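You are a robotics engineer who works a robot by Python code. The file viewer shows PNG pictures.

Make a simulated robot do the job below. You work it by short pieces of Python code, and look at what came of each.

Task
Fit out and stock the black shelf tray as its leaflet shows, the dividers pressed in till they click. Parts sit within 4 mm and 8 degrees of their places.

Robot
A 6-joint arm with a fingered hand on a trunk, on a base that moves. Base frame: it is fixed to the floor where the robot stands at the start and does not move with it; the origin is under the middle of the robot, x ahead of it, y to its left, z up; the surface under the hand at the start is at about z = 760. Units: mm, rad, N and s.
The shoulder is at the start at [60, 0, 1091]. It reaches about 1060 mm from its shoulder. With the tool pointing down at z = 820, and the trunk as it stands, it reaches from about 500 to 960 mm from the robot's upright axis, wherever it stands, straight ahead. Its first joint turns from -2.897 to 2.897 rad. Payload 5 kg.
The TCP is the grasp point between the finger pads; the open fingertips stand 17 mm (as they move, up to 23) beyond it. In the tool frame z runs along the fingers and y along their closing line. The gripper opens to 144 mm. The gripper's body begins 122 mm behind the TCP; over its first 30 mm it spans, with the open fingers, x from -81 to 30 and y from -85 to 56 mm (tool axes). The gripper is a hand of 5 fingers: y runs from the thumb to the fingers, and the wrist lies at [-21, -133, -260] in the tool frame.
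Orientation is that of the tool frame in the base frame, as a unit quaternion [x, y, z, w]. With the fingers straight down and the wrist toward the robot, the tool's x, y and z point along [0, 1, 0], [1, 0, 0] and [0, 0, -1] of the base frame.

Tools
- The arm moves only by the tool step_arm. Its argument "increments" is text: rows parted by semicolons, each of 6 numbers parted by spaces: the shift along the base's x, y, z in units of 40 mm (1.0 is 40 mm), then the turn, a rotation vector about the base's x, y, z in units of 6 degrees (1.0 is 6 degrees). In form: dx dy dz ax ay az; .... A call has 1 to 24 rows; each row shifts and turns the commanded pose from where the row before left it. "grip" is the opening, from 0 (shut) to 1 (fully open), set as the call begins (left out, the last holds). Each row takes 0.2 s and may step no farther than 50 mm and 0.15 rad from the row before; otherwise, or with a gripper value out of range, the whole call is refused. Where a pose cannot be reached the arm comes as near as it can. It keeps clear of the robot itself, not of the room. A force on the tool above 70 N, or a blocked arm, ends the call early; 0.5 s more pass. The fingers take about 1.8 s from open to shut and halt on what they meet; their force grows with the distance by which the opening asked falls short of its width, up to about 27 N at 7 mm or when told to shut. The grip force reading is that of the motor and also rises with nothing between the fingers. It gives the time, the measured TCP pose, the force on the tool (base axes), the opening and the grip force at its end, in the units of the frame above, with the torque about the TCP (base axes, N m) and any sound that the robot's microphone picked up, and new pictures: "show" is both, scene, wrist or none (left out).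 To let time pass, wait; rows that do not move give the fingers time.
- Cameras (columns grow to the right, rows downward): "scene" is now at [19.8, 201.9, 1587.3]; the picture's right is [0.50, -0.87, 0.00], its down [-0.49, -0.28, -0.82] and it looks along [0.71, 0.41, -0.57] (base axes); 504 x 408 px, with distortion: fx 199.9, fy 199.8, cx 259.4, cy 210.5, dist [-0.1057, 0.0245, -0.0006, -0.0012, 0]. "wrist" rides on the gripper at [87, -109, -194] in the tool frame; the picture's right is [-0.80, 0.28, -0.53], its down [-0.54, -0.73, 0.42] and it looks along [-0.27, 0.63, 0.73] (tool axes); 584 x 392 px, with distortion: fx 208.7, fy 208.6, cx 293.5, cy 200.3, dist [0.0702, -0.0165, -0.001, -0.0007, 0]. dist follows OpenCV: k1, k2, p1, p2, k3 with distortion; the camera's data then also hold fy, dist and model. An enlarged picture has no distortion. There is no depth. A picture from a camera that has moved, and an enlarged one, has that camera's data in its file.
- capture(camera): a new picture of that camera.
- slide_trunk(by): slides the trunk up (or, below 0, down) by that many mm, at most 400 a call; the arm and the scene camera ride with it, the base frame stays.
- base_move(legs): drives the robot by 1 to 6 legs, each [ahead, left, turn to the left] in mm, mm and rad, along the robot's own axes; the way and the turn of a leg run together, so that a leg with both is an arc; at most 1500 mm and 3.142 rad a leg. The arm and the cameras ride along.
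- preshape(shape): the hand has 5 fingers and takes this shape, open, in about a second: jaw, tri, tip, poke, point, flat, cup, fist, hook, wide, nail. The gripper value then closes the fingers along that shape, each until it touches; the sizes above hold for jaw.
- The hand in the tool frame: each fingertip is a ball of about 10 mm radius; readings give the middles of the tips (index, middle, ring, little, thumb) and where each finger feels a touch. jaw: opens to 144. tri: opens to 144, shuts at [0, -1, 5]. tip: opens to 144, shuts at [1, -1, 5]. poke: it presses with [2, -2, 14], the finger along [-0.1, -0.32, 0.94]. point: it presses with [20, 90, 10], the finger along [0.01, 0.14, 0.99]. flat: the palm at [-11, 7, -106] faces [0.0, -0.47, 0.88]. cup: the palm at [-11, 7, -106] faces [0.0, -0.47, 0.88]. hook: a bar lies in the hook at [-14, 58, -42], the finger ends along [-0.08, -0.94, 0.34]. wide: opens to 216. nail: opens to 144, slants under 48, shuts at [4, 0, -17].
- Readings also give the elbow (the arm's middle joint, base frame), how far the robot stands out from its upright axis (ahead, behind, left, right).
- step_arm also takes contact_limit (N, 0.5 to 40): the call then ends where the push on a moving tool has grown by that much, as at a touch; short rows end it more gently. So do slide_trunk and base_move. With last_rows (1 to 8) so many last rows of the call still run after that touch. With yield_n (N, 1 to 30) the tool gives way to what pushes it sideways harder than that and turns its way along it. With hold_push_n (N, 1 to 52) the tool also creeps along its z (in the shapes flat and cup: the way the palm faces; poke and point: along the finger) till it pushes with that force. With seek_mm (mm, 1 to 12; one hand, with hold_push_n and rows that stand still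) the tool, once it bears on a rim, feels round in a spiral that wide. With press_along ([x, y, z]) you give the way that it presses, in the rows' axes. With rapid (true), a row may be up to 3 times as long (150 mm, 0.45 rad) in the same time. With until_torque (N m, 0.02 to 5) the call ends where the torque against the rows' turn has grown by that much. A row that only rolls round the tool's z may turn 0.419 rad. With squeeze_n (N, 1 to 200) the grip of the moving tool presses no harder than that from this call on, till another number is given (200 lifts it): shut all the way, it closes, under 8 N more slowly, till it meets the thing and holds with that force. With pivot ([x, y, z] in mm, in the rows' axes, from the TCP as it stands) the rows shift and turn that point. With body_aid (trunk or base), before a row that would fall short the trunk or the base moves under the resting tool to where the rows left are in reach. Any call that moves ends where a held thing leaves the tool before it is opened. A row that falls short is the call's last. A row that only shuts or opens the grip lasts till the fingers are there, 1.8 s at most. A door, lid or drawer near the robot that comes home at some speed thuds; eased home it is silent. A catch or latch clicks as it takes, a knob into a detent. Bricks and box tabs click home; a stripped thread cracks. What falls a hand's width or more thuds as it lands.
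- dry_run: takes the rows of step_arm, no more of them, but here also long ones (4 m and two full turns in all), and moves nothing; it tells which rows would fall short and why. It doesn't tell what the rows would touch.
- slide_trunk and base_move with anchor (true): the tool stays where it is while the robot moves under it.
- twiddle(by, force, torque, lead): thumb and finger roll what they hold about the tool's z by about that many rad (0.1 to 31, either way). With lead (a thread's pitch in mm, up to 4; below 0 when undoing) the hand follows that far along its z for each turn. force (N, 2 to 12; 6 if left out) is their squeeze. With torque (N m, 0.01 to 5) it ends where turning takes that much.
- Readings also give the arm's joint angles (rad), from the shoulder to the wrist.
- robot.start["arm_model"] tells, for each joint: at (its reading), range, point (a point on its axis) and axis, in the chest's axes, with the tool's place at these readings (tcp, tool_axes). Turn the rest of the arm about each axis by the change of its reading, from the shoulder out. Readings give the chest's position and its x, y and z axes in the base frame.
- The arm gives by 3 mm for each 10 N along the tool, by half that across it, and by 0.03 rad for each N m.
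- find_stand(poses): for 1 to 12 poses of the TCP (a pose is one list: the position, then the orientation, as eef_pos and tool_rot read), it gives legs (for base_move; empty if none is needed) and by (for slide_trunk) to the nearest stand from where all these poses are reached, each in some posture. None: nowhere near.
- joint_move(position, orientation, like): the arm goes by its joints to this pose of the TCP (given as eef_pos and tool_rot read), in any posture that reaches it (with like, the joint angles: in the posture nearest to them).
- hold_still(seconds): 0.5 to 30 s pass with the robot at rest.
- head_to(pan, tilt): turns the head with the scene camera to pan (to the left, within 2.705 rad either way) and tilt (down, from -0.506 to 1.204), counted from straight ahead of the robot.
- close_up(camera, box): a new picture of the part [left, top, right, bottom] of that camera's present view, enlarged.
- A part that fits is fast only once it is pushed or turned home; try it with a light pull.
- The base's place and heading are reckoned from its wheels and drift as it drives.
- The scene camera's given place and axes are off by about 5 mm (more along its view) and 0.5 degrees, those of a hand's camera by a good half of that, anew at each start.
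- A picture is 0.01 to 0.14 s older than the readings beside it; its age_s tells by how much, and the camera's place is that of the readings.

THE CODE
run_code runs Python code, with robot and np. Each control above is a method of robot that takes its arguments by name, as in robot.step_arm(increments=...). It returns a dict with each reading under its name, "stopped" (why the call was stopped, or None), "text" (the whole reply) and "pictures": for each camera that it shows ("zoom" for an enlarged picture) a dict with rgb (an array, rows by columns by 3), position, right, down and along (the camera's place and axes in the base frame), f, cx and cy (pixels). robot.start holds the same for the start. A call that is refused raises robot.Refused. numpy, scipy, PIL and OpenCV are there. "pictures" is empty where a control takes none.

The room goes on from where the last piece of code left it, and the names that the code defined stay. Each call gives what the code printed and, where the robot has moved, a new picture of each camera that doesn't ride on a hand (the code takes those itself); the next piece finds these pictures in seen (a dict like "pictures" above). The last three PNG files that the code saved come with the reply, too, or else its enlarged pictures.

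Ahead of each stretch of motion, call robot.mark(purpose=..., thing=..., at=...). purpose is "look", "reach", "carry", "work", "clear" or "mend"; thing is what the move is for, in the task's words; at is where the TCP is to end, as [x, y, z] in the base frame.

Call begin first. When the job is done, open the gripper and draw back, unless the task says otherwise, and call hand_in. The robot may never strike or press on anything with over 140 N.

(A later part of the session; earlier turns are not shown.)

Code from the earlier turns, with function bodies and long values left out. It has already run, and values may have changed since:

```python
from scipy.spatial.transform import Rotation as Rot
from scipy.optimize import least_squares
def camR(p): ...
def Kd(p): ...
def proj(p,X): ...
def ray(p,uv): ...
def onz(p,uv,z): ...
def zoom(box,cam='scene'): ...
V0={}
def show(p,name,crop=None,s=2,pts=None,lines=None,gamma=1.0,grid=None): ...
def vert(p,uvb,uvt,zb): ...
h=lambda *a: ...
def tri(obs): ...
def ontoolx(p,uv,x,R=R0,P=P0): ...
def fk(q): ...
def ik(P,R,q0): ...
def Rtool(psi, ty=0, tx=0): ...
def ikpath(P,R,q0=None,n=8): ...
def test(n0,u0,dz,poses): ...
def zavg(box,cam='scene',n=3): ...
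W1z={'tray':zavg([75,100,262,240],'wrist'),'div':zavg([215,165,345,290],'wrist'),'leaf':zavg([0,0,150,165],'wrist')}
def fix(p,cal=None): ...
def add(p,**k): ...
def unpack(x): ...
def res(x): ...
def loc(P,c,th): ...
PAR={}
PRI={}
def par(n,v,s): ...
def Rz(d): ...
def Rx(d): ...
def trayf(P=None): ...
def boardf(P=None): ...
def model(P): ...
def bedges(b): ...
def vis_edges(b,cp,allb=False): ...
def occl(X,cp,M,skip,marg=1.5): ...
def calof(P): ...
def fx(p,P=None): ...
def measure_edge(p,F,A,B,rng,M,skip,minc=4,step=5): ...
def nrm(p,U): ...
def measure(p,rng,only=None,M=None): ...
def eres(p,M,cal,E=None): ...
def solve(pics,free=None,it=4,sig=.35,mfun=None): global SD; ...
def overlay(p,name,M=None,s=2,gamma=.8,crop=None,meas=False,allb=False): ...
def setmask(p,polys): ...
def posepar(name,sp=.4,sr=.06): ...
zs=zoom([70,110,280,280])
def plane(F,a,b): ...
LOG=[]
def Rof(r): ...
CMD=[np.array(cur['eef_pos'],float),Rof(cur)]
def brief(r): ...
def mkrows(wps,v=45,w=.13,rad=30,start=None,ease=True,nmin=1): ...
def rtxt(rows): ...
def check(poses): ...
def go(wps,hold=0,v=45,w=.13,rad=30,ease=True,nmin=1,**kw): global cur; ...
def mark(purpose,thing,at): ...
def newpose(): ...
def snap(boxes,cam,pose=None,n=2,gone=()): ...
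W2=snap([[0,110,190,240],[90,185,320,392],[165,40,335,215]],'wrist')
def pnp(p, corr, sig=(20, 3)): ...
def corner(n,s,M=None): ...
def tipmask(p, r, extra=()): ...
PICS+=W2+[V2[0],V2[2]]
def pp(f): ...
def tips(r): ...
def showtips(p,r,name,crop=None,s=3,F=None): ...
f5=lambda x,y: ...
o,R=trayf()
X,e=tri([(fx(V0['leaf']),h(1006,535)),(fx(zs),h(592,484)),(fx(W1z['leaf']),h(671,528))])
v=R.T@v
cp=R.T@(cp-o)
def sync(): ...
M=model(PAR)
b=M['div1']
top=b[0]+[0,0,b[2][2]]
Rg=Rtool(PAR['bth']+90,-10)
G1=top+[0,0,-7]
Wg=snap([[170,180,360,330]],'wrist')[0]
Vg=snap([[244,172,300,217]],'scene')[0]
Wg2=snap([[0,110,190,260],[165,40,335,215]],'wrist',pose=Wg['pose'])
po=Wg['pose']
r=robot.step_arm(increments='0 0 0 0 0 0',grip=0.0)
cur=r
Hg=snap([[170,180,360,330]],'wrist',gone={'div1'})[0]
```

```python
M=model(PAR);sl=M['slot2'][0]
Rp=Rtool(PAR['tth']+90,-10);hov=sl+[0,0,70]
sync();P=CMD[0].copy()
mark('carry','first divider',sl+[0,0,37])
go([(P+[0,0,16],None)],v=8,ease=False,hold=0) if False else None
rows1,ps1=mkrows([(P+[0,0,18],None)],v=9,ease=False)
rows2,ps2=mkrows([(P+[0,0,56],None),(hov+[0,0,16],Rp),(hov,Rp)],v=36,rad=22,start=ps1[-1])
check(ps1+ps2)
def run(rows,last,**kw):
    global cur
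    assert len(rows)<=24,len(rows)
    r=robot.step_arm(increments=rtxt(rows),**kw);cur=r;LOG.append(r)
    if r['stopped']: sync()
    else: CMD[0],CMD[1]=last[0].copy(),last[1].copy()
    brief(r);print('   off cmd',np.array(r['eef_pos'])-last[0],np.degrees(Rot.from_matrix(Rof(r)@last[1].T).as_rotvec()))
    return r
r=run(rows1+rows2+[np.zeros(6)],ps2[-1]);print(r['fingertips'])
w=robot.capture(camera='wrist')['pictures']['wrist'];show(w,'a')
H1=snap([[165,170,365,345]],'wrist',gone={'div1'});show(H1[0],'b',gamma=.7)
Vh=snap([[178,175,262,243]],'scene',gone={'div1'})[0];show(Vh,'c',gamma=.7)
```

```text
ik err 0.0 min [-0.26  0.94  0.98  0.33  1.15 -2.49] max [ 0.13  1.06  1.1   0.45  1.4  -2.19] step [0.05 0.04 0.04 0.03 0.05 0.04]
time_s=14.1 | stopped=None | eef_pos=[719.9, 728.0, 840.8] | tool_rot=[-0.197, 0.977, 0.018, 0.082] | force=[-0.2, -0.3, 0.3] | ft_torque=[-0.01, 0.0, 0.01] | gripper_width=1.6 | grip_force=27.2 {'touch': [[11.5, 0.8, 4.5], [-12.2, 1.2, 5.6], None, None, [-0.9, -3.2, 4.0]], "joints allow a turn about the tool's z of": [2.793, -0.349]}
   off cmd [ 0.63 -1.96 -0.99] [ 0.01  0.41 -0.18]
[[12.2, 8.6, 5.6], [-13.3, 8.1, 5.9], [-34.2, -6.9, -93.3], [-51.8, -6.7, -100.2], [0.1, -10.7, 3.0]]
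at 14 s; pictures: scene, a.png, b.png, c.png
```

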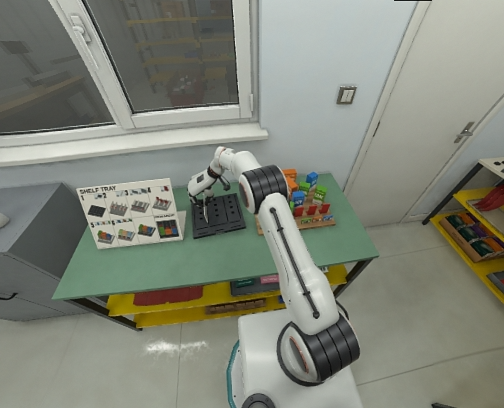

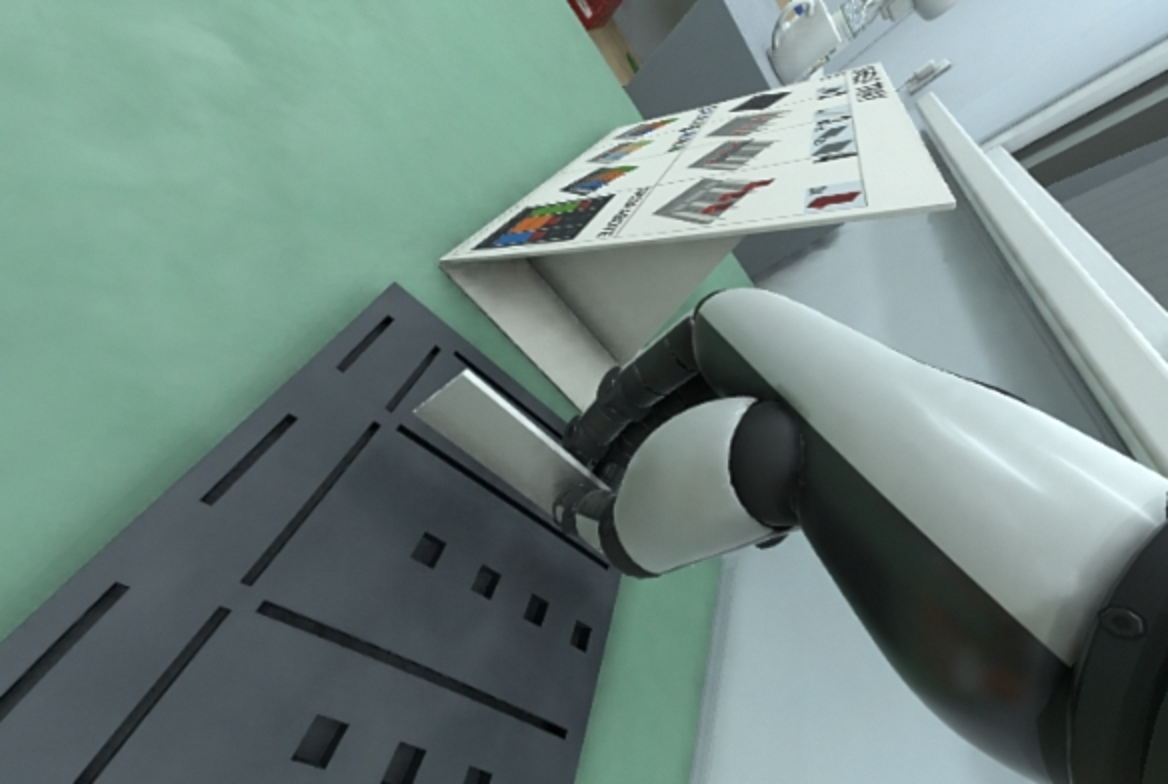

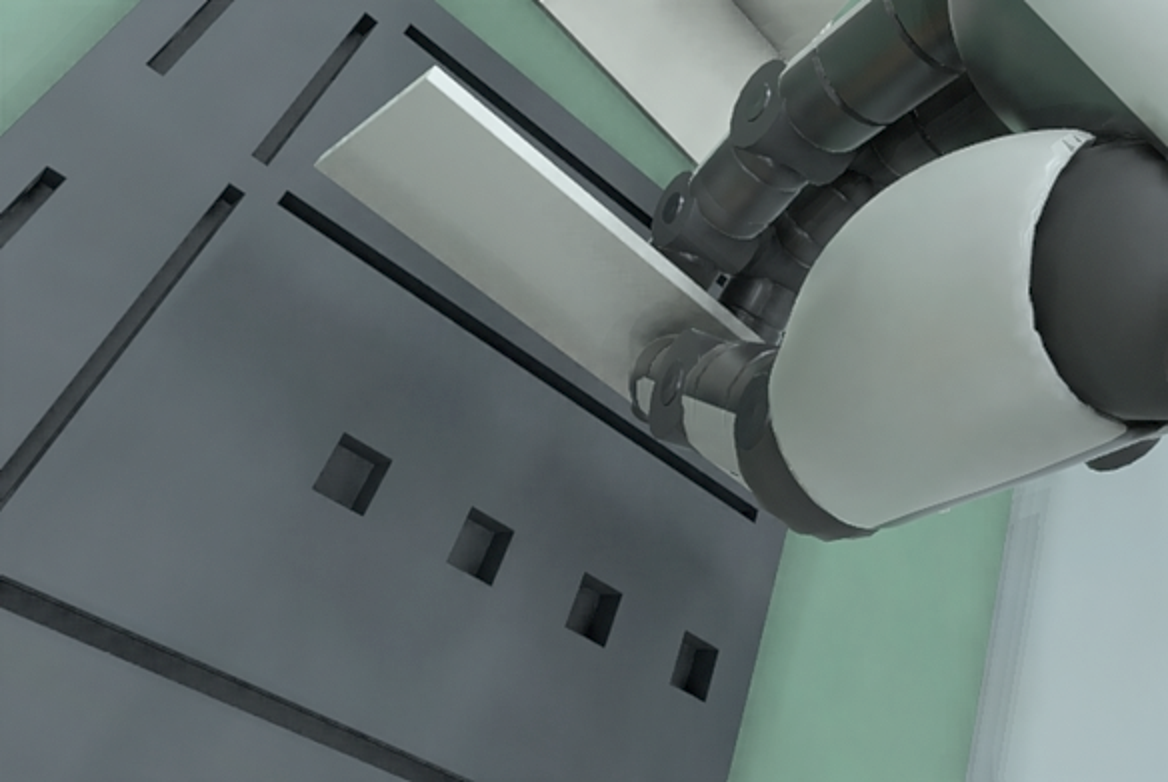

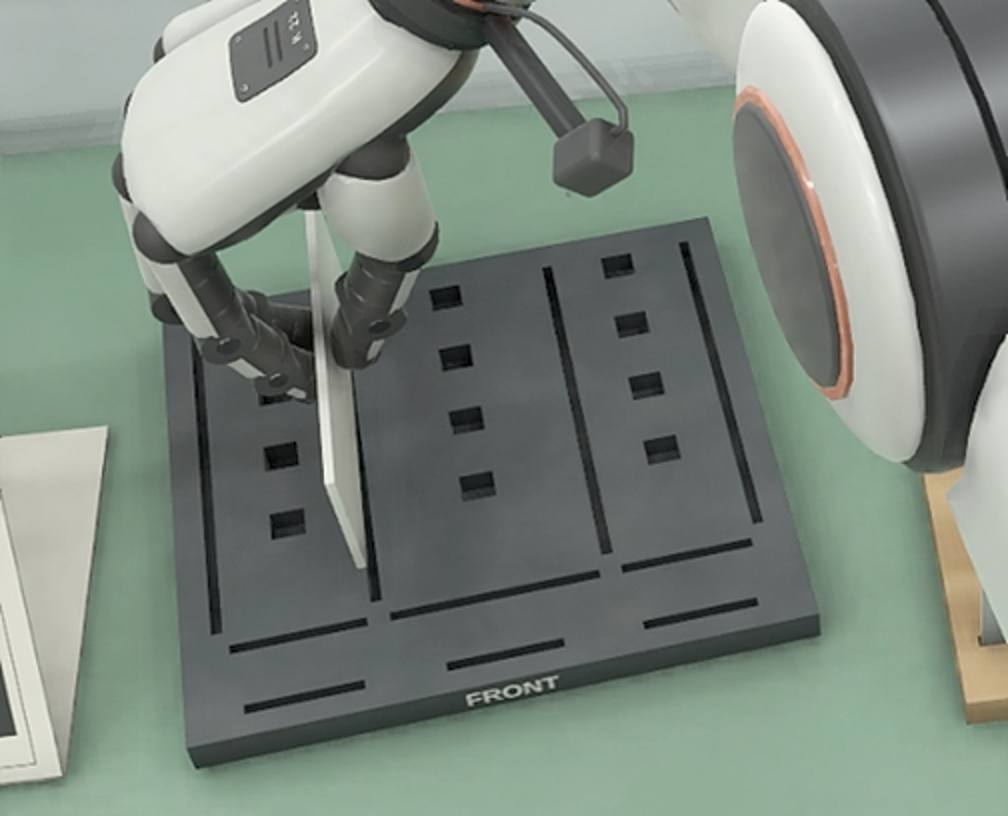

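```python
par('dTot',54,4)
HD={'div':lambda P:[P['dL'],P['dt'],P['dTot']/2]}
HELD={}
def sethold(kind,c,R,sp=6,sr=6):
    HELD.update(kind=kind,R=np.array(R))
    for i in range(3): par(f'H{i}',c[i],sp);par(f'H{i+3}',0,sr)
def held(P=None):
    P=PAR if P is None else P
    return (np.array([P['H0'],P['H1'],P['H2']]),Rot.from_rotvec(np.radians([P['H3'],P['H4'],P['H5']])).as_matrix()@HELD['R'],np.array(HD[HELD['kind']](P),float),'box')
def modelH(P):
    M=model(P);M['held']=held(P);return M
GONE={'div1'}
def fitheld(pics,rngs=(4,2.5,1.8),more=lambda k:False,only=None):
    poses={p['pose'] for p in pics}
    fr=lambda k:(k[0]=='H' and len(k)==2) or (k.startswith('p_') and k[2:-2] in poses) or more(k)
    for rng in rngs:
        M=modelH(PAR)
        for p in pics: measure(p,rng,M=M,only=only)
        e=solve(pics,free=fr,mfun=modelH,it=3)
    print('fit',e,'held edges',[[m[1] for m in p['meas'] if m[0]=='held'] for p in pics],'sd',np.array([SD[f'H{i}'] for i in range(6)]))
    for po in poses: print('  ',po,np.array([PAR[f'p_{po}_{i}'] for i in range(6)]))
def heldpts(corr,more=()):
    ks=[f'H{i}' for i in range(6)]+list(more)
    def f(x):
        P=dict(PAR);P.update(zip(ks,x));b=held(P)
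        return np.r_[np.concatenate([proj(fx(q,P),b[0]+b[1]@(np.array(s)*b[2]))[0]-u for q,s,u in corr]),[(x[i]-PRI[k][0])/PRI[k][1] for i,k in enumerate(ks)]]
    s=least_squares(f,[PAR[k] for k in ks],loss='soft_l1');PAR.update(zip(ks,s.x));print('pts rms',np.sqrt(np.mean(s.fun**2)))
def relheld(target):
    o,R=trayf();b=held();t=model(PAR)[target][0]
    bot=b[0]-b[1][:,2]*b[2][2];print('held bottom rel',target,R.T@(bot-t),'rot xyz',np.degrees(Rot.from_matrix(R.T@b[1]).as_rotvec()))
    return bot
H1+=snap([[0,250,210,392],[90,130,290,265]],'wrist',pose=H1[0]['pose'],gone=GONE)
for p in H1+[Vh]: tipmask(p,cur)
def looser(po,sp=1.2,sr=.12):
    for i in range(6): PRI[f'p_{po}_{i}']=(0,sp if i<3 else sr)
looser(H1[0]['pose']);looser(Wg['pose'])
for rng in(6,3):
    for p in H1+[Vh]: measure(p,rng,only=lambda n:n=='tray' or n[:4] in('hole','psl','gslo','pslo'))
    print(solve(H1+[Vh],free=lambda k:k.startswith('p_') and k[2:-2] in(H1[0]['pose'],Vh['pose'])))
sethold('div',np.array(cur['eef_pos'])+[0,0,-19],Rz(PAR['tth']))
heldpts([(H1[0],(-1,1,1),h(434,65)),(H1[0],(-1,-1,1),h(424,77)),(H1[0],(-1,-1,-1),h(315,165)),(Vh,(-1,1,1),h(324,485)),(Vh,(-1,-1,1),h(335,483)),(Vh,(-1,-1,-1),h(366,567)),(Vh,(-1,1,-1),h(357,569))],more=['dTot'])
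fitheld(H1+[Vh],more=lambda k:k=='dTot');relheld('slot2');print(PAR['dTot'],SD['dTot'])
overlay(H1[0],'a',M=modelH(PAR));overlay(Vh,'b',M=modelH(PAR),crop=[70,80,270,330],s=4)
```

```text
[0.18, 0.41, 0.28, 0.05]
[0.17, 0.36, 0.25, 0.05]
pts rms 0.2515163082375124
fit [0.14, 0.37, 0.16, 0.06] held edges [[0, 1, 3, 4, 5, 8, 9], [], [0, 1, 3, 4, 5, 8, 9], [0, 1, 3, 8, 9, 10]] sd [0.06 0.12 0.23 0.27 0.11 0.06]
   wk7 [-1.04  0.78 -2.19  0.06 -0.04 -0.02]
   sk8 [-0.13  0.01  0.01 -0.    0.01  0.  ]
held bottom rel slot2 [-1.75 -1.38 24.52] rot xyz [-2.48  0.46 -1.62]
54.57858891128873 0.43465638130735784
at 14 s; pictures: a.png, b.png
```

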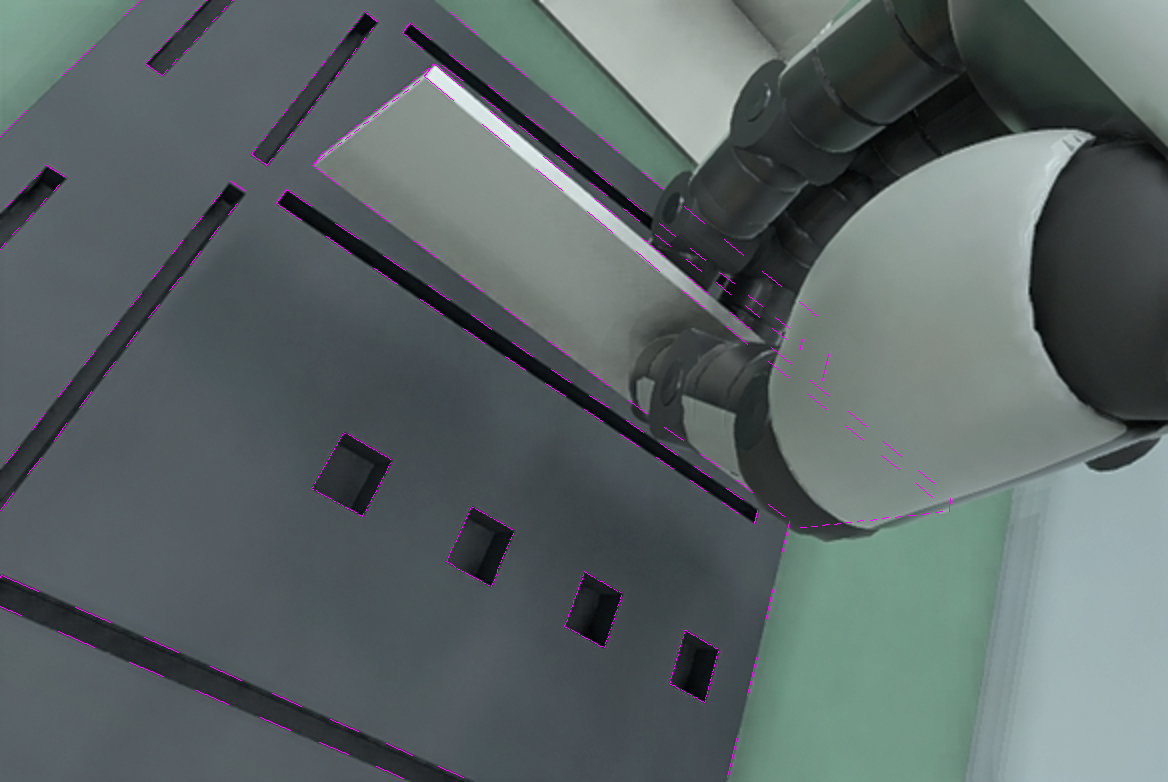

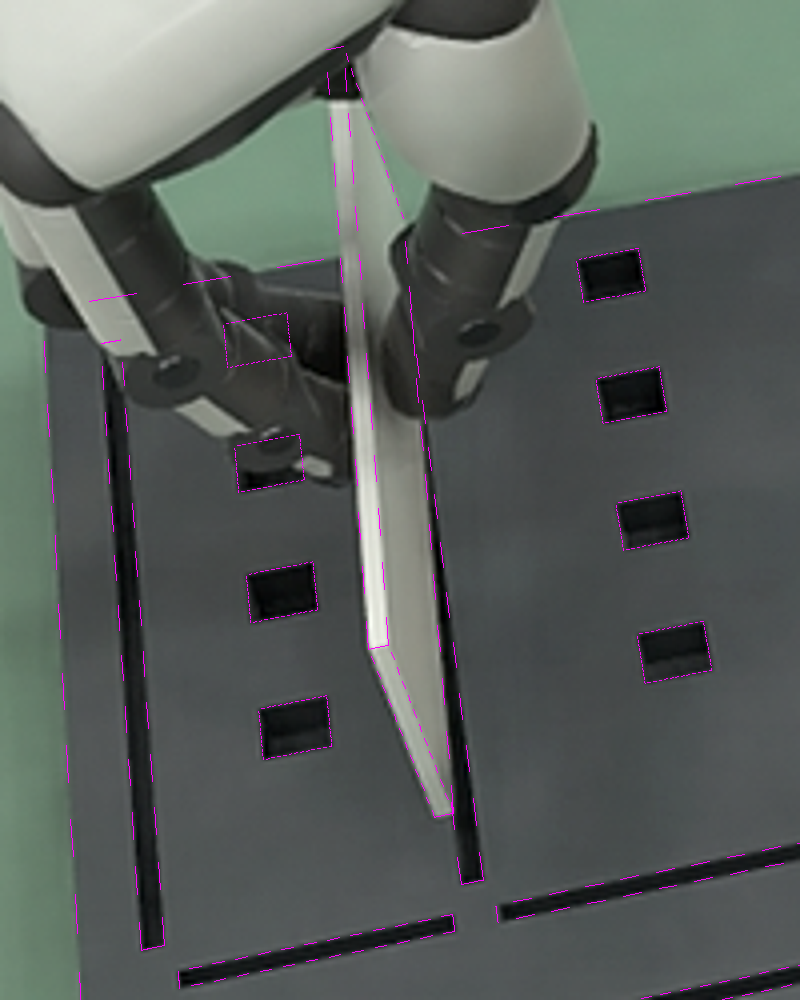

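```python
PICS+=[Wg]+Wg2
def Ry(d):
    a=np.radians(d);return np.array([[np.cos(a),0,np.sin(a)],[0,1,0],[-np.sin(a),0,np.cos(a)]])
def toolfor(pt_local,target,Rpart):
    # tool pose that brings the held part's point pt_local (in half sizes) to target with orientation Rpart
    b=HELD['b'];X=b[0]+b[1]@(np.array(pt_local)*b[2]);Rc=Rpart@b[1].T
    P=HELD['P']
    return np.array(target)+Rc@(P+HELD['dp']-X)-HELD['dp'],Rc@HELD['Rt']
def latch(po):
    HELD.update(b=held(),P=np.array(cur['eef_pos'],float),Rt=Rof(cur),dp=np.array([PAR[f'p_{po}_{i}'] for i in range(3)]))
def predict():
    b=HELD['b'];Rc=Rof(cur)@HELD['Rt'].T
    sethold(HELD['kind'],np.array(cur['eef_pos'])+HELD['dp']+Rc@(b[0]-HELD['P']-HELD['dp']),Rc@b[1],3,3)
def look(boxw,boxs,target,rngs=(4,2.5,1.8),pic=True,crop=None):
    global LW,LS
    LW=snap(boxw,'wrist',gone=GONE);LS=snap(boxs,'scene',gone=GONE) if boxs else []
    po=LW[0]['pose'];looser(po)
    for i in range(3): PAR[f'p_{po}_{i}']=HELD['dp'][i]
    for p in LW+LS: tipmask(p,cur)
    predict();fitheld(LW+LS,rngs);relheld(target);latch(po)
    if pic:
        overlay(LW[0],'a',M=modelH(PAR),gamma=.7)
        if LS: overlay(LS[0],'b',M=modelH(PAR),gamma=.7,crop=crop,s=2 if crop is None else 4)
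def ends(target):
    o,R=trayf();b=held();t=model(PAR)[target][0];ax=0 if b[2][0]>b[2][1] else 1
    for s in(-1,1):
        l=np.array([0,0,-1.]);l[ax]=s;e=np.zeros(3);e[ax]=s*b[2][ax]
        print('  end',s,R.T@(b[0]+b[1]@(l*b[2])-t)-e)
latch(H1[0]['pose'])
o,R=trayf();sl=model(PAR)['slot2'][0]
tp=toolfor((-1,0,-1),sl+R@[-PAR['dL']+1.5,0,4],R@Ry(-1.5))
sync();mark('carry','first divider',tp[0])
go([tp],v=8,w=.02,hold=1)
BW=[[165,170,365,345],[90,130,290,265]];BS=[[178,175,262,243]]
look(BW,BS,'slot2',crop=[70,100,270,330]);ends('slot2')
```

```text
time_s=15.6 | stopped=None | eef_pos=[720.3, 730.6, 824.1] | tool_rot=[-0.211, 0.972, 0.042, 0.095] | force=[0.7, 0.4, 0.4] | ft_torque=[0.01, 0.01, -0.03] | gripper_width=1.0 | grip_force=27.3 {'touch': [[11.4, 0.6, 4.6], [-11.5, 0.8, 5.8], None, None, [0.1, -2.3, 4.0]], "joints allow a turn about the tool's z of": [1.047, -0.524]}
   off cmd [-1.41  2.3   1.47] [-0.17 -0.16  0.22]
fit [0.18, 0.19, 0.06] held edges [[0, 1, 4, 8, 9], [0, 1, 4, 8, 9], [0, 1, 8, 9, 10]] sd [0.07 0.14 0.26 0.12 0.14 0.08]
   sk10 [-0.13 -0.05  0.02 -0.01  0.    0.01]
   wk9 [-0.77  1.33 -0.9  -0.01 -0.14  0.08]
held bottom rel slot2 [1.22 0.11 6.23] rot xyz [-4.57 -1.03  0.07]
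  end -1 [ 1.24 -0.07  4.6 ]
  end 1 [1.21 0.29 7.85]
at 16 s; pictures: scene, a.png, b.png
```

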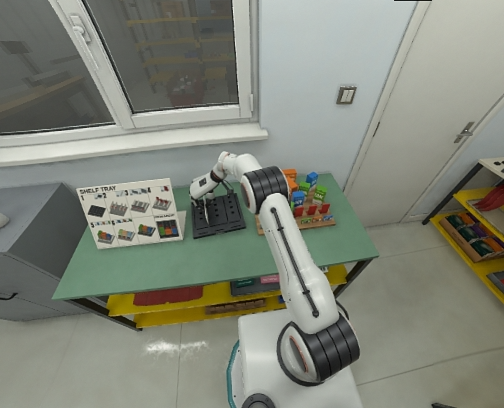

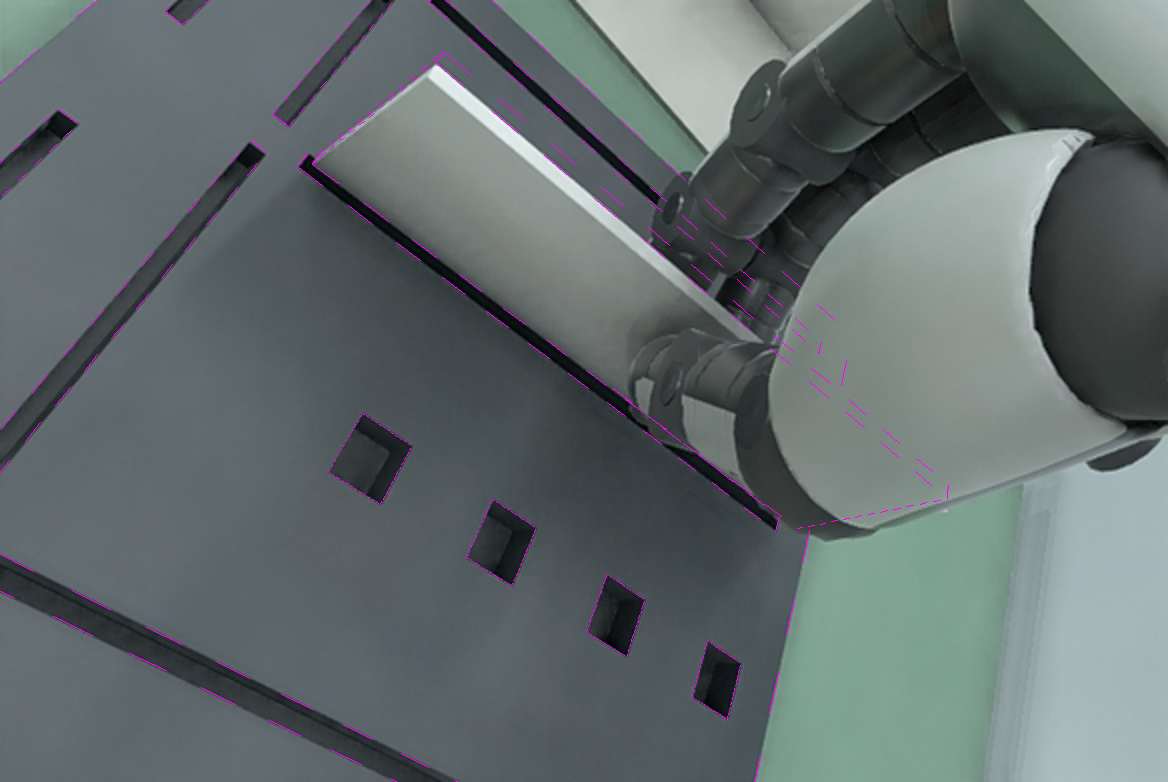

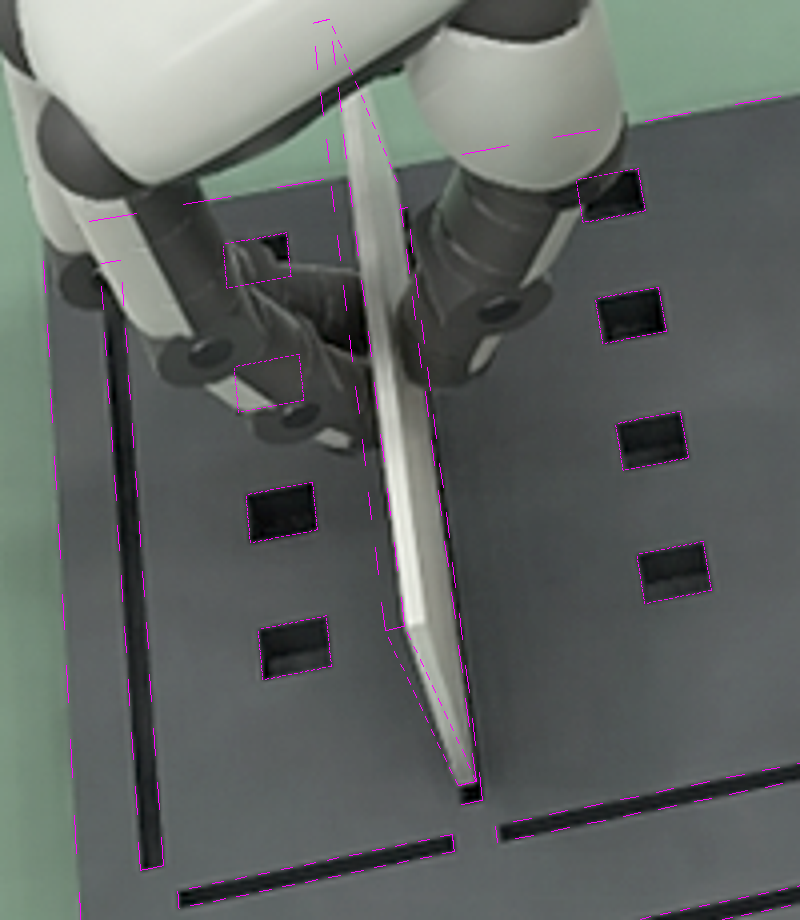

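```python
def camT(p):
    F=fx(p);return F['position'],np.array([F['right'],F['down'],F['along']]).T
def latch(p):
    po=p['pose'];b=held();cp,cR=camT(p)
    HELD.update(b=b,P=np.array(cur['eef_pos'],float),Rt=Rof(cur),inc=(cR.T@(b[0]-cp),cR.T@b[1]))
    R=camR(p);e=calof(PAR)['w'];n0=np.array(p['position'])+R.T@e[:3];d=calof(PAR)['p_'+po]
    HELD['dp']=d[:3]+np.cross(np.radians(d[3:]),HELD['P']-n0)
def predict(p):
    cp,cR=camT(p);sethold(HELD['kind'],cp+cR@HELD['inc'][0],cR@HELD['inc'][1],2,2)
def fitcam(pics,rngs=(7,3),withheld=True):
    poses={p['pose'] for p in pics}
    for rng in rngs:
        if withheld: predict(pics[0])
        M=modelH(PAR) if withheld else model(PAR)
        for p in pics: measure(p,rng,M=M,only=lambda n:n=='tray' or n[:4] in('hole','gslo','pslo') or (rng<4 and n!='held' and n!='board'))
        e=solve(pics,free=lambda k:k.startswith('p_') and k[2:-2] in poses,it=2)
    return e
def look(boxw,boxs,target,rngs=(2,1.5),pic=True,crop=None,new=True):
    global LW,LS
    if new:
        LW=snap(boxw,'wrist',gone=GONE);LS=snap(boxs,'scene',gone=GONE) if boxs else []
        po=LW[0]['pose'];looser(po)
        for i in range(3): PAR[f'p_{po}_{i}']=HELD['dp'][i]
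        for p in LW+LS: tipmask(p,cur)
    fitcam(LW+LS);predict(LW[0]);fitheld(LW+LS,rngs);relheld(target);old=HELD['inc'];latch(LW[0]);ends(target)
    print('   moved in hand',HELD['inc'][0]-old[0],np.degrees(Rot.from_matrix(old[1].T@HELD['inc'][1]).as_rotvec()),'dp',HELD['dp'])
    if pic:
        overlay(LW[0],'a',M=modelH(PAR),gamma=.7)
        if LS: overlay(LS[0],'b',M=modelH(PAR),gamma=.7,crop=crop,s=2 if crop is None else 4)
# restore the in-hand pose from the first look
cp,cR=camT(H1[0]);b=HELD['b']
o,R=trayf();sl=model(PAR)['slot2'][0];Rh=R@Rot.from_rotvec(np.radians([-2.48,.46,-1.62])).as_matrix()
c_=sl+R@[-1.75,-1.38,24.52]+Rh[:,2]*PAR['dTot']/2
HELD['inc']=(cR.T@(c_-cp),cR.T@Rh)
look(BW,BS,'slot2',crop=[70,100,270,330],new=False)
```

```text
fit [0.16, 0.18, 0.05] held edges [[0, 1, 3, 4, 5, 8, 9], [0, 1, 3, 4, 5, 8, 9], [0, 1, 3, 8, 9, 10]] sd [0.06 0.11 0.21 0.1  0.1  0.06]
   sk10 [-0.14 -0.05  0.02 -0.01  0.    0.01]
   wk9 [-0.76  1.32 -0.9  -0.   -0.14  0.08]
held bottom rel slot2 [1.26 0.33 6.07] rot xyz [-0.31 -0.95  0.21]
  end -1 [ 1.27 -0.01  4.58]
  end 1 [1.24 0.66 7.57]
   moved in hand [-0.32  0.08  0.16] [-0.1   0.61  0.05] dp [-0.6   1.4  -0.77]
at 16 s; pictures: a.png, b.png
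```

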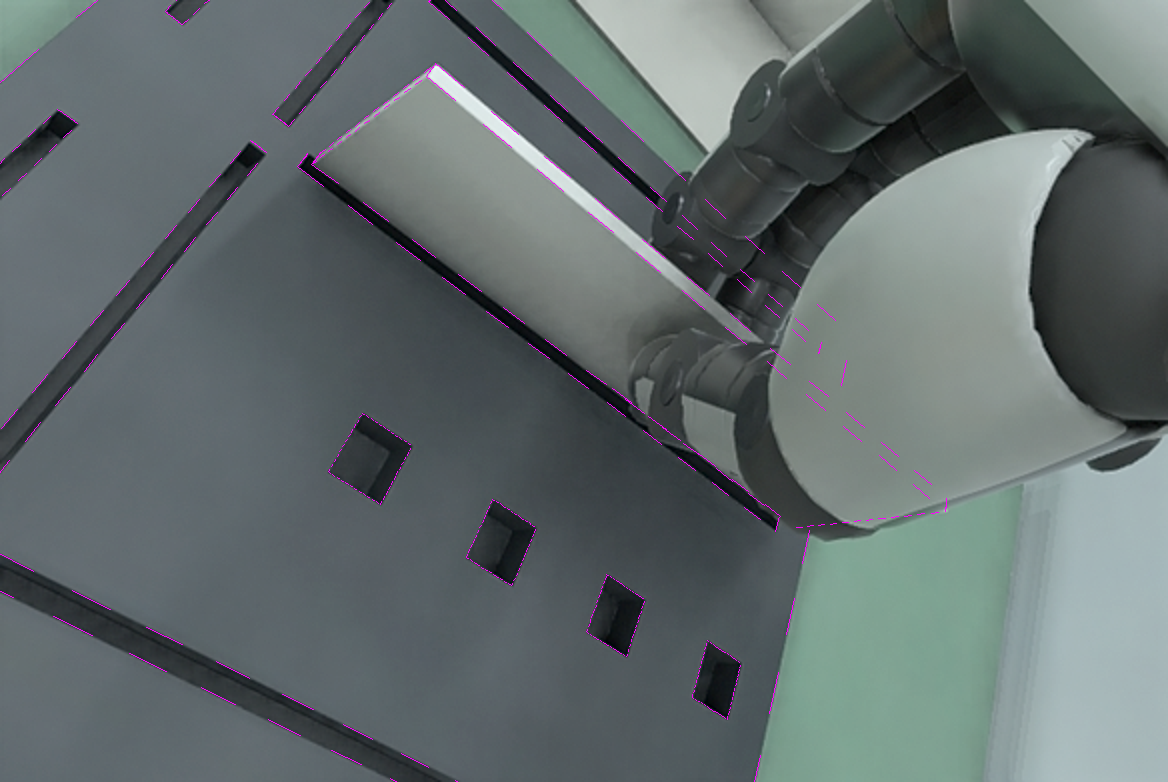

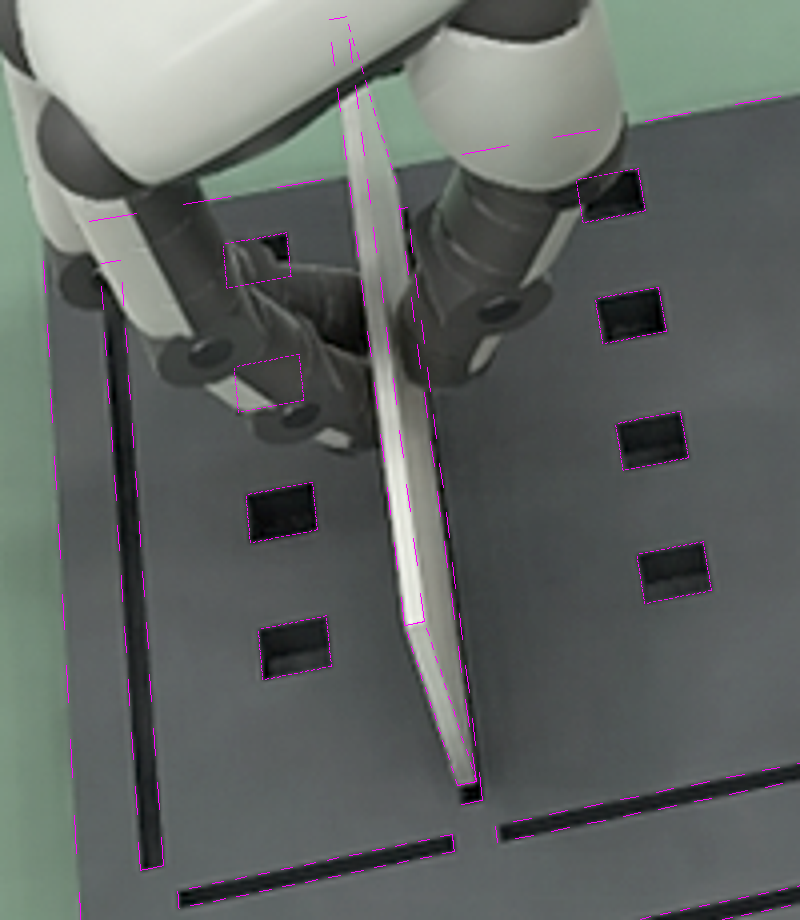

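```python
tp=toolfor((-1,0,-1),sl+R@[-PAR['dL']+1.0,0,-2.2],R@Ry(-1.1))
sync();print(tp[0]-CMD[0]);mark('work','first divider into its slot',tp[0])
go([tp],v=2,w=.02,ease=False,hold=1,contact_limit=3)
look(BW,BS,'slot2',crop=[70,100,270,330])
```

```text
[-0.14 -0.68 -6.53]
time_s=17.1 | stopped=None | eef_pos=[720.3, 728.9, 814.9] | tool_rot=[-0.209, 0.972, 0.044, 0.097] | force=[0.1, -0.1, -0.5] | ft_torque=[0.04, -0.03, -0.01] | gripper_width=1.0 | grip_force=27.5 {'touch': [[11.8, 0.8, 4.7], [-11.9, 0.6, 4.8], None, None, [-0.3, -3.2, 4.0]], "joints allow a turn about the tool's z of": [0.873, -0.524]}
   off cmd [ 0.14 -1.02 -2.67] [-0.05 -0.14 -0.  ]
fit [0.21, 0.19, 0.05] held edges [[0, 1, 3, 4, 5, 8, 9], [1, 3, 8, 9], [0, 1, 3, 8, 9, 10]] sd [0.06 0.12 0.23 0.15 0.12 0.07]
   wk11 [ 0.23  0.55 -1.09 -0.01  0.05 -0.05]
   sk12 [-0.14 -0.05  0.03 -0.    0.01  0.01]
held bottom rel slot2 [ 0.83 -0.02 -0.64] rot xyz [ 0.78 -1.2   0.01]
  end -1 [ 0.85 -0.02 -2.54]
  end 1 [ 0.81 -0.03  1.26]
   moved in hand [ 0.43 -0.21 -0.34] [ 0.91 -0.07  0.12] dp [ 0.22  0.46 -1.18]
at 17 s; pictures: scene, a.png, b.png
```

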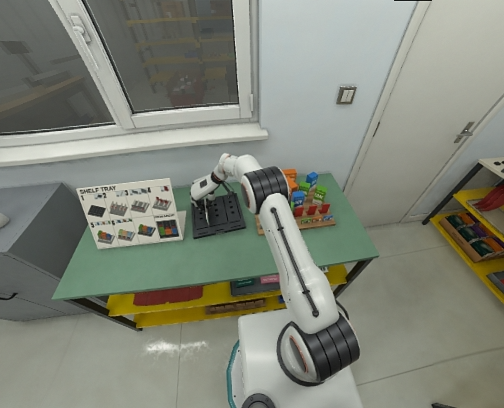

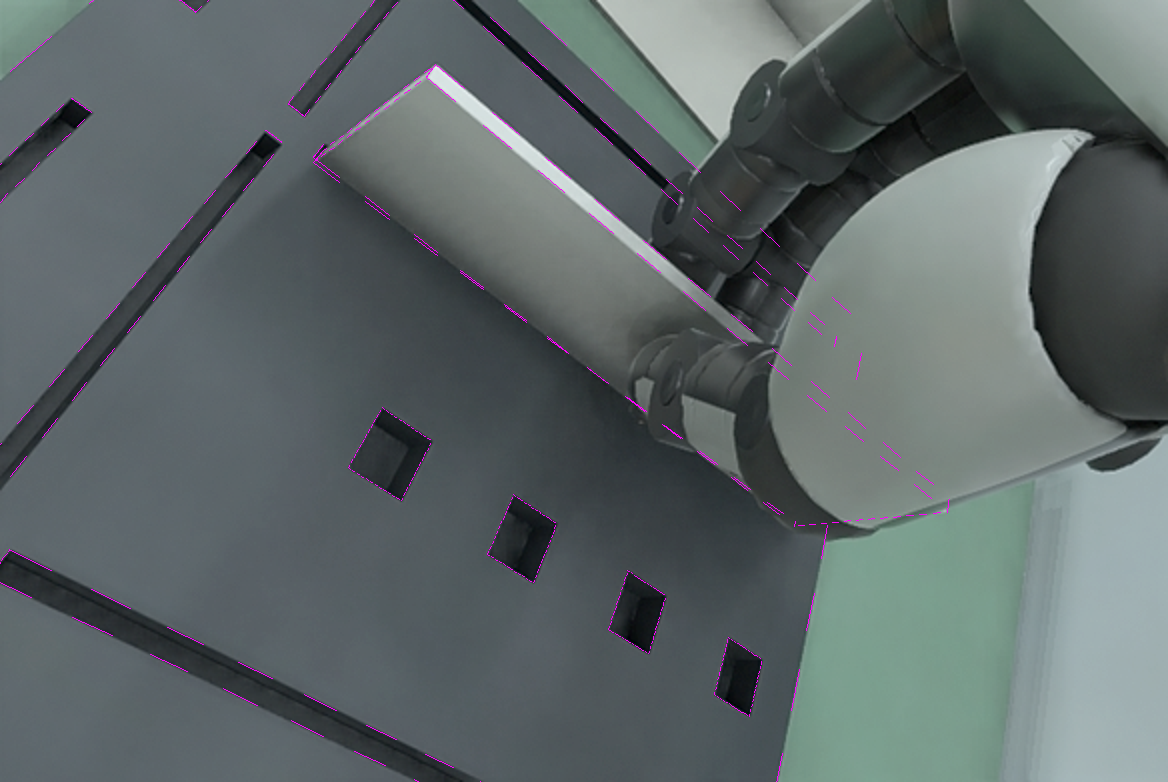

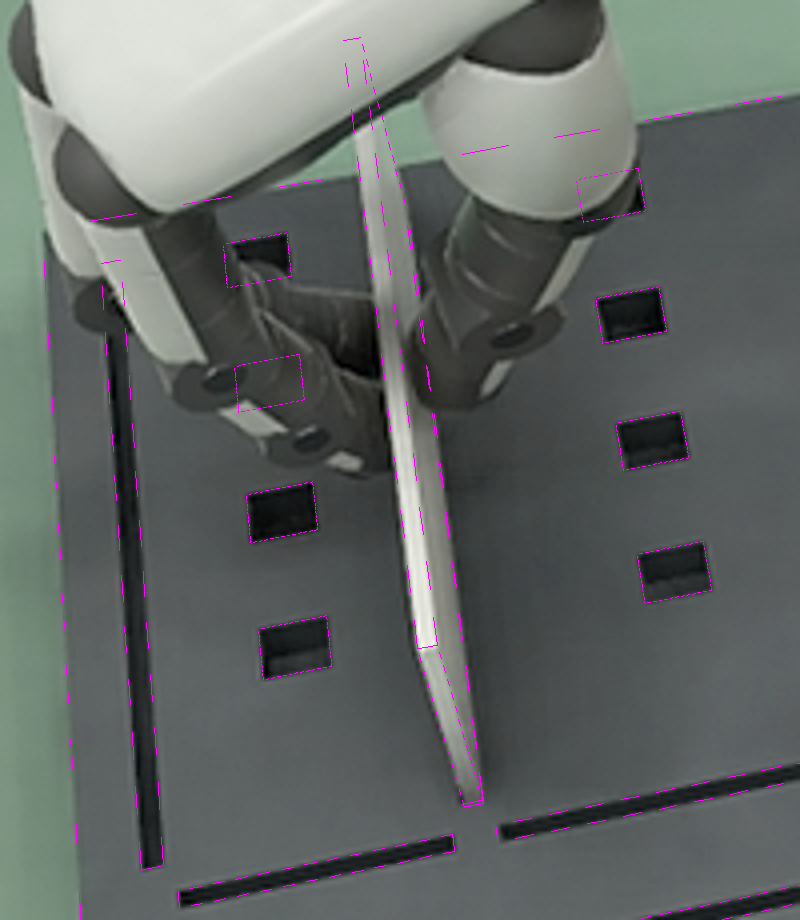

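```python
t1=toolfor((-1,0,-1),sl+R@[-PAR['dL']-0.4,0,-3],R@Ry(-1.1))
t2=toolfor((0,0,-1),sl+R@[-0.2,0,-6],R)
sync();mark('work','first divider into its slot',t2[0])
go([t1,t2],v=1.8,w=.01,rad=0,ease=False,hold=1,contact_limit=8)
def look2(*a,**k): look(*a,**k)
look(BW,BS,'slot2',crop=[70,100,270,330])
```

```text
time_s=18.7 | stopped=None | eef_pos=[720.0, 730.4, 811.2] | tool_rot=[-0.209, 0.973, 0.034, 0.092] | force=[-0.4, 0.6, 1.0] | ft_torque=[0.03, 0.01, 0.02] | gripper_width=0.3 | grip_force=27.2 {'touch': [[11.8, 0.7, 5.8], [-11.1, 1.9, 4.8], None, None, [0.6, -3.2, 4.3]], "joints allow a turn about the tool's z of": [1.047, -0.524]}
   off cmd [0.06 1.   1.66] [-0.05 -0.47 -0.1 ]
fit [0.22, 0.22, 0.06] held edges [[1, 3, 4, 5, 8, 9], [1, 3, 4, 8, 9], [0, 1, 3, 8, 9, 10]] sd [0.06 0.11 0.26 0.21 0.13 0.07]
   wk13 [-0.42  0.36 -0.41 -0.06  0.    0.04]
   sk14 [-0.16 -0.01  0.03 -0.    0.    0.  ]
held bottom rel slot2 [ 0.61  0.29 -5.77] rot xyz [-0.32 -1.2  -0.11]
  end -1 [ 0.63  0.46 -7.66]
  end 1 [ 0.59  0.12 -3.87]
   moved in hand [-0.09  0.01 -0.01] [-0.14 -0.84 -0.18] dp [-0.55  0.24 -0.57]
at 19 s; pictures: scene, a.png, b.png
```

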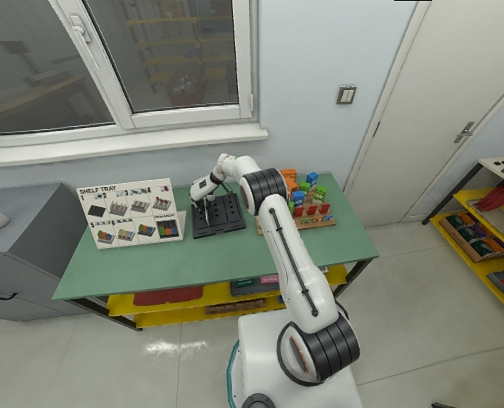

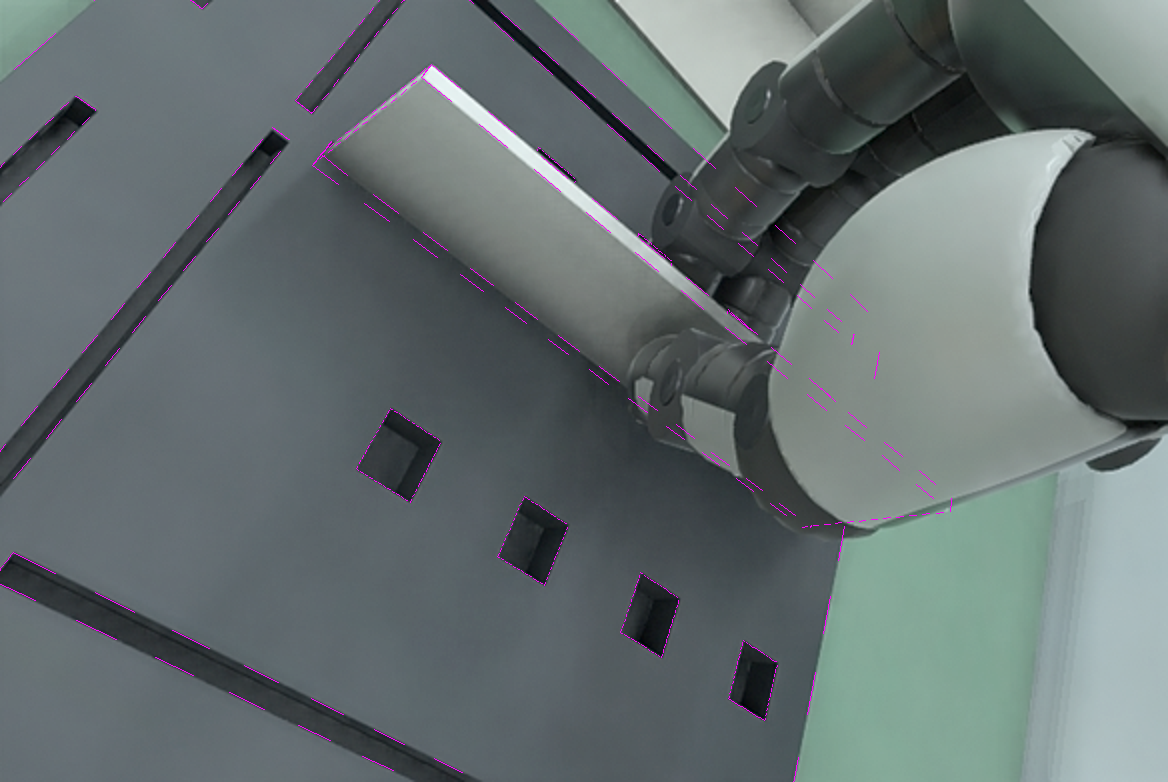

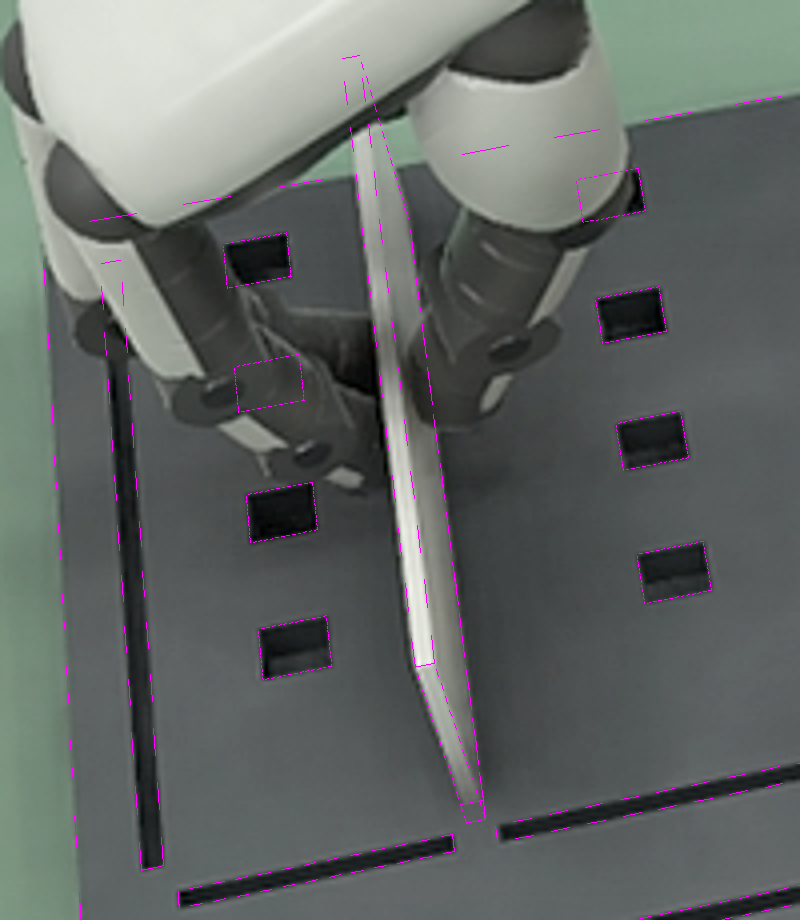

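```python
sync();mark('work','press first divider till it clicks',CMD[0]+[0,0,-5])
r=go([(CMD[0]+[0,0,-12],None)],v=1.5,ease=False,hold=1,contact_limit=20);print(r['text'])
look(BW,BS,'slot2',crop=[70,100,270,330])
```

```text
time_s=20.7 | stopped=None | eef_pos=[722.0, 728.7, 806.9] | tool_rot=[-0.207, 0.973, 0.036, 0.091] | force=[-2.7, -2.4, 14.6] | ft_torque=[-0.02, 0.04, 0.03] | gripper_width=0.3 | grip_force=27.8 {'touch': [[12.3, 1.1, 5.4], [-10.6, 1.6, 4.5], None, None, [-0.4, -3.1, 3.8]], "joints allow a turn about the tool's z of": [0.873, -0.524], 'heard': 'snap'}
   off cmd [ 2.  -1.7  7.7] [ 0.22  0.17 -0.2 ]
time_s: 20.7
eef_pos: [722.0, 728.7, 806.9]
tool_rot: [-0.207, 0.973, 0.036, 0.091]
force: [-2.7, -2.4, 14.6]
ft_torque: [-0.02, 0.04, 0.03]
gripper_width: 0.3
grip_force: 27.8
shape: tri
fingertips: [[11.9, 8.4, 5.0], [-10.2, 7.8, 4.3], [-35.4, -6.3, -92.3], [-53.0, -7.2, -100.1], [0.1, -10.7, 3.0]]
touch: [[12.3, 1.1, 5.4], [-10.6, 1.6, 4.5], -, -, [-0.4, -3.1, 3.8]]
joint angles: [-0.241, 1.047, 0.0, 1.045, 0.529, 1.129, -2.302]
elbow: [425.4, 398.7, 1232.5]
joints allow a turn about the tool's z of: [0.873, -0.524]
trunk travel left (down, up): [-500.0, 90.0]
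robot x, y, heading: [91.7, 215.2, 0.291]
stands out: [813.0, 319.0, 379.0, 319.0]
chest position: [91.1, 216.4, 1091.2]
chest axes: [[0.9584, 0.2855, -0.0007], [-0.2855, 0.9584, -0.0006], [0.0005, 0.0007, 1.0]]
head pan, tilt: [-0.15, 0.85]
heard: snap
fit [0.25, 0.24, 0.06] held edges [[1, 3, 4, 5, 8, 9], [1, 3, 4, 5, 8, 9], [0, 1, 3, 8, 9, 10]] sd [0.06 0.12 0.27 0.22 0.12 0.07]
   sk16 [-0.13  0.02  0.02 -0.    0.01 -0.  ]
   wk15 [ 0.62  1.09 -1.14 -0.06 -0.02  0.03]
held bottom rel slot2 [ 0.61  0.53 -8.34] rot xyz [ 0.7  -0.64 -0.22]
  end -1 [ 0.61  0.88 -9.35]
  end 1 [ 0.6   0.17 -7.33]
   moved in hand [ 0.56 -0.39 -0.91] [ 0.65  0.52 -0.08] dp [ 0.59  0.95 -1.28]
at 21 s; pictures: scene, a.png, b.png
```

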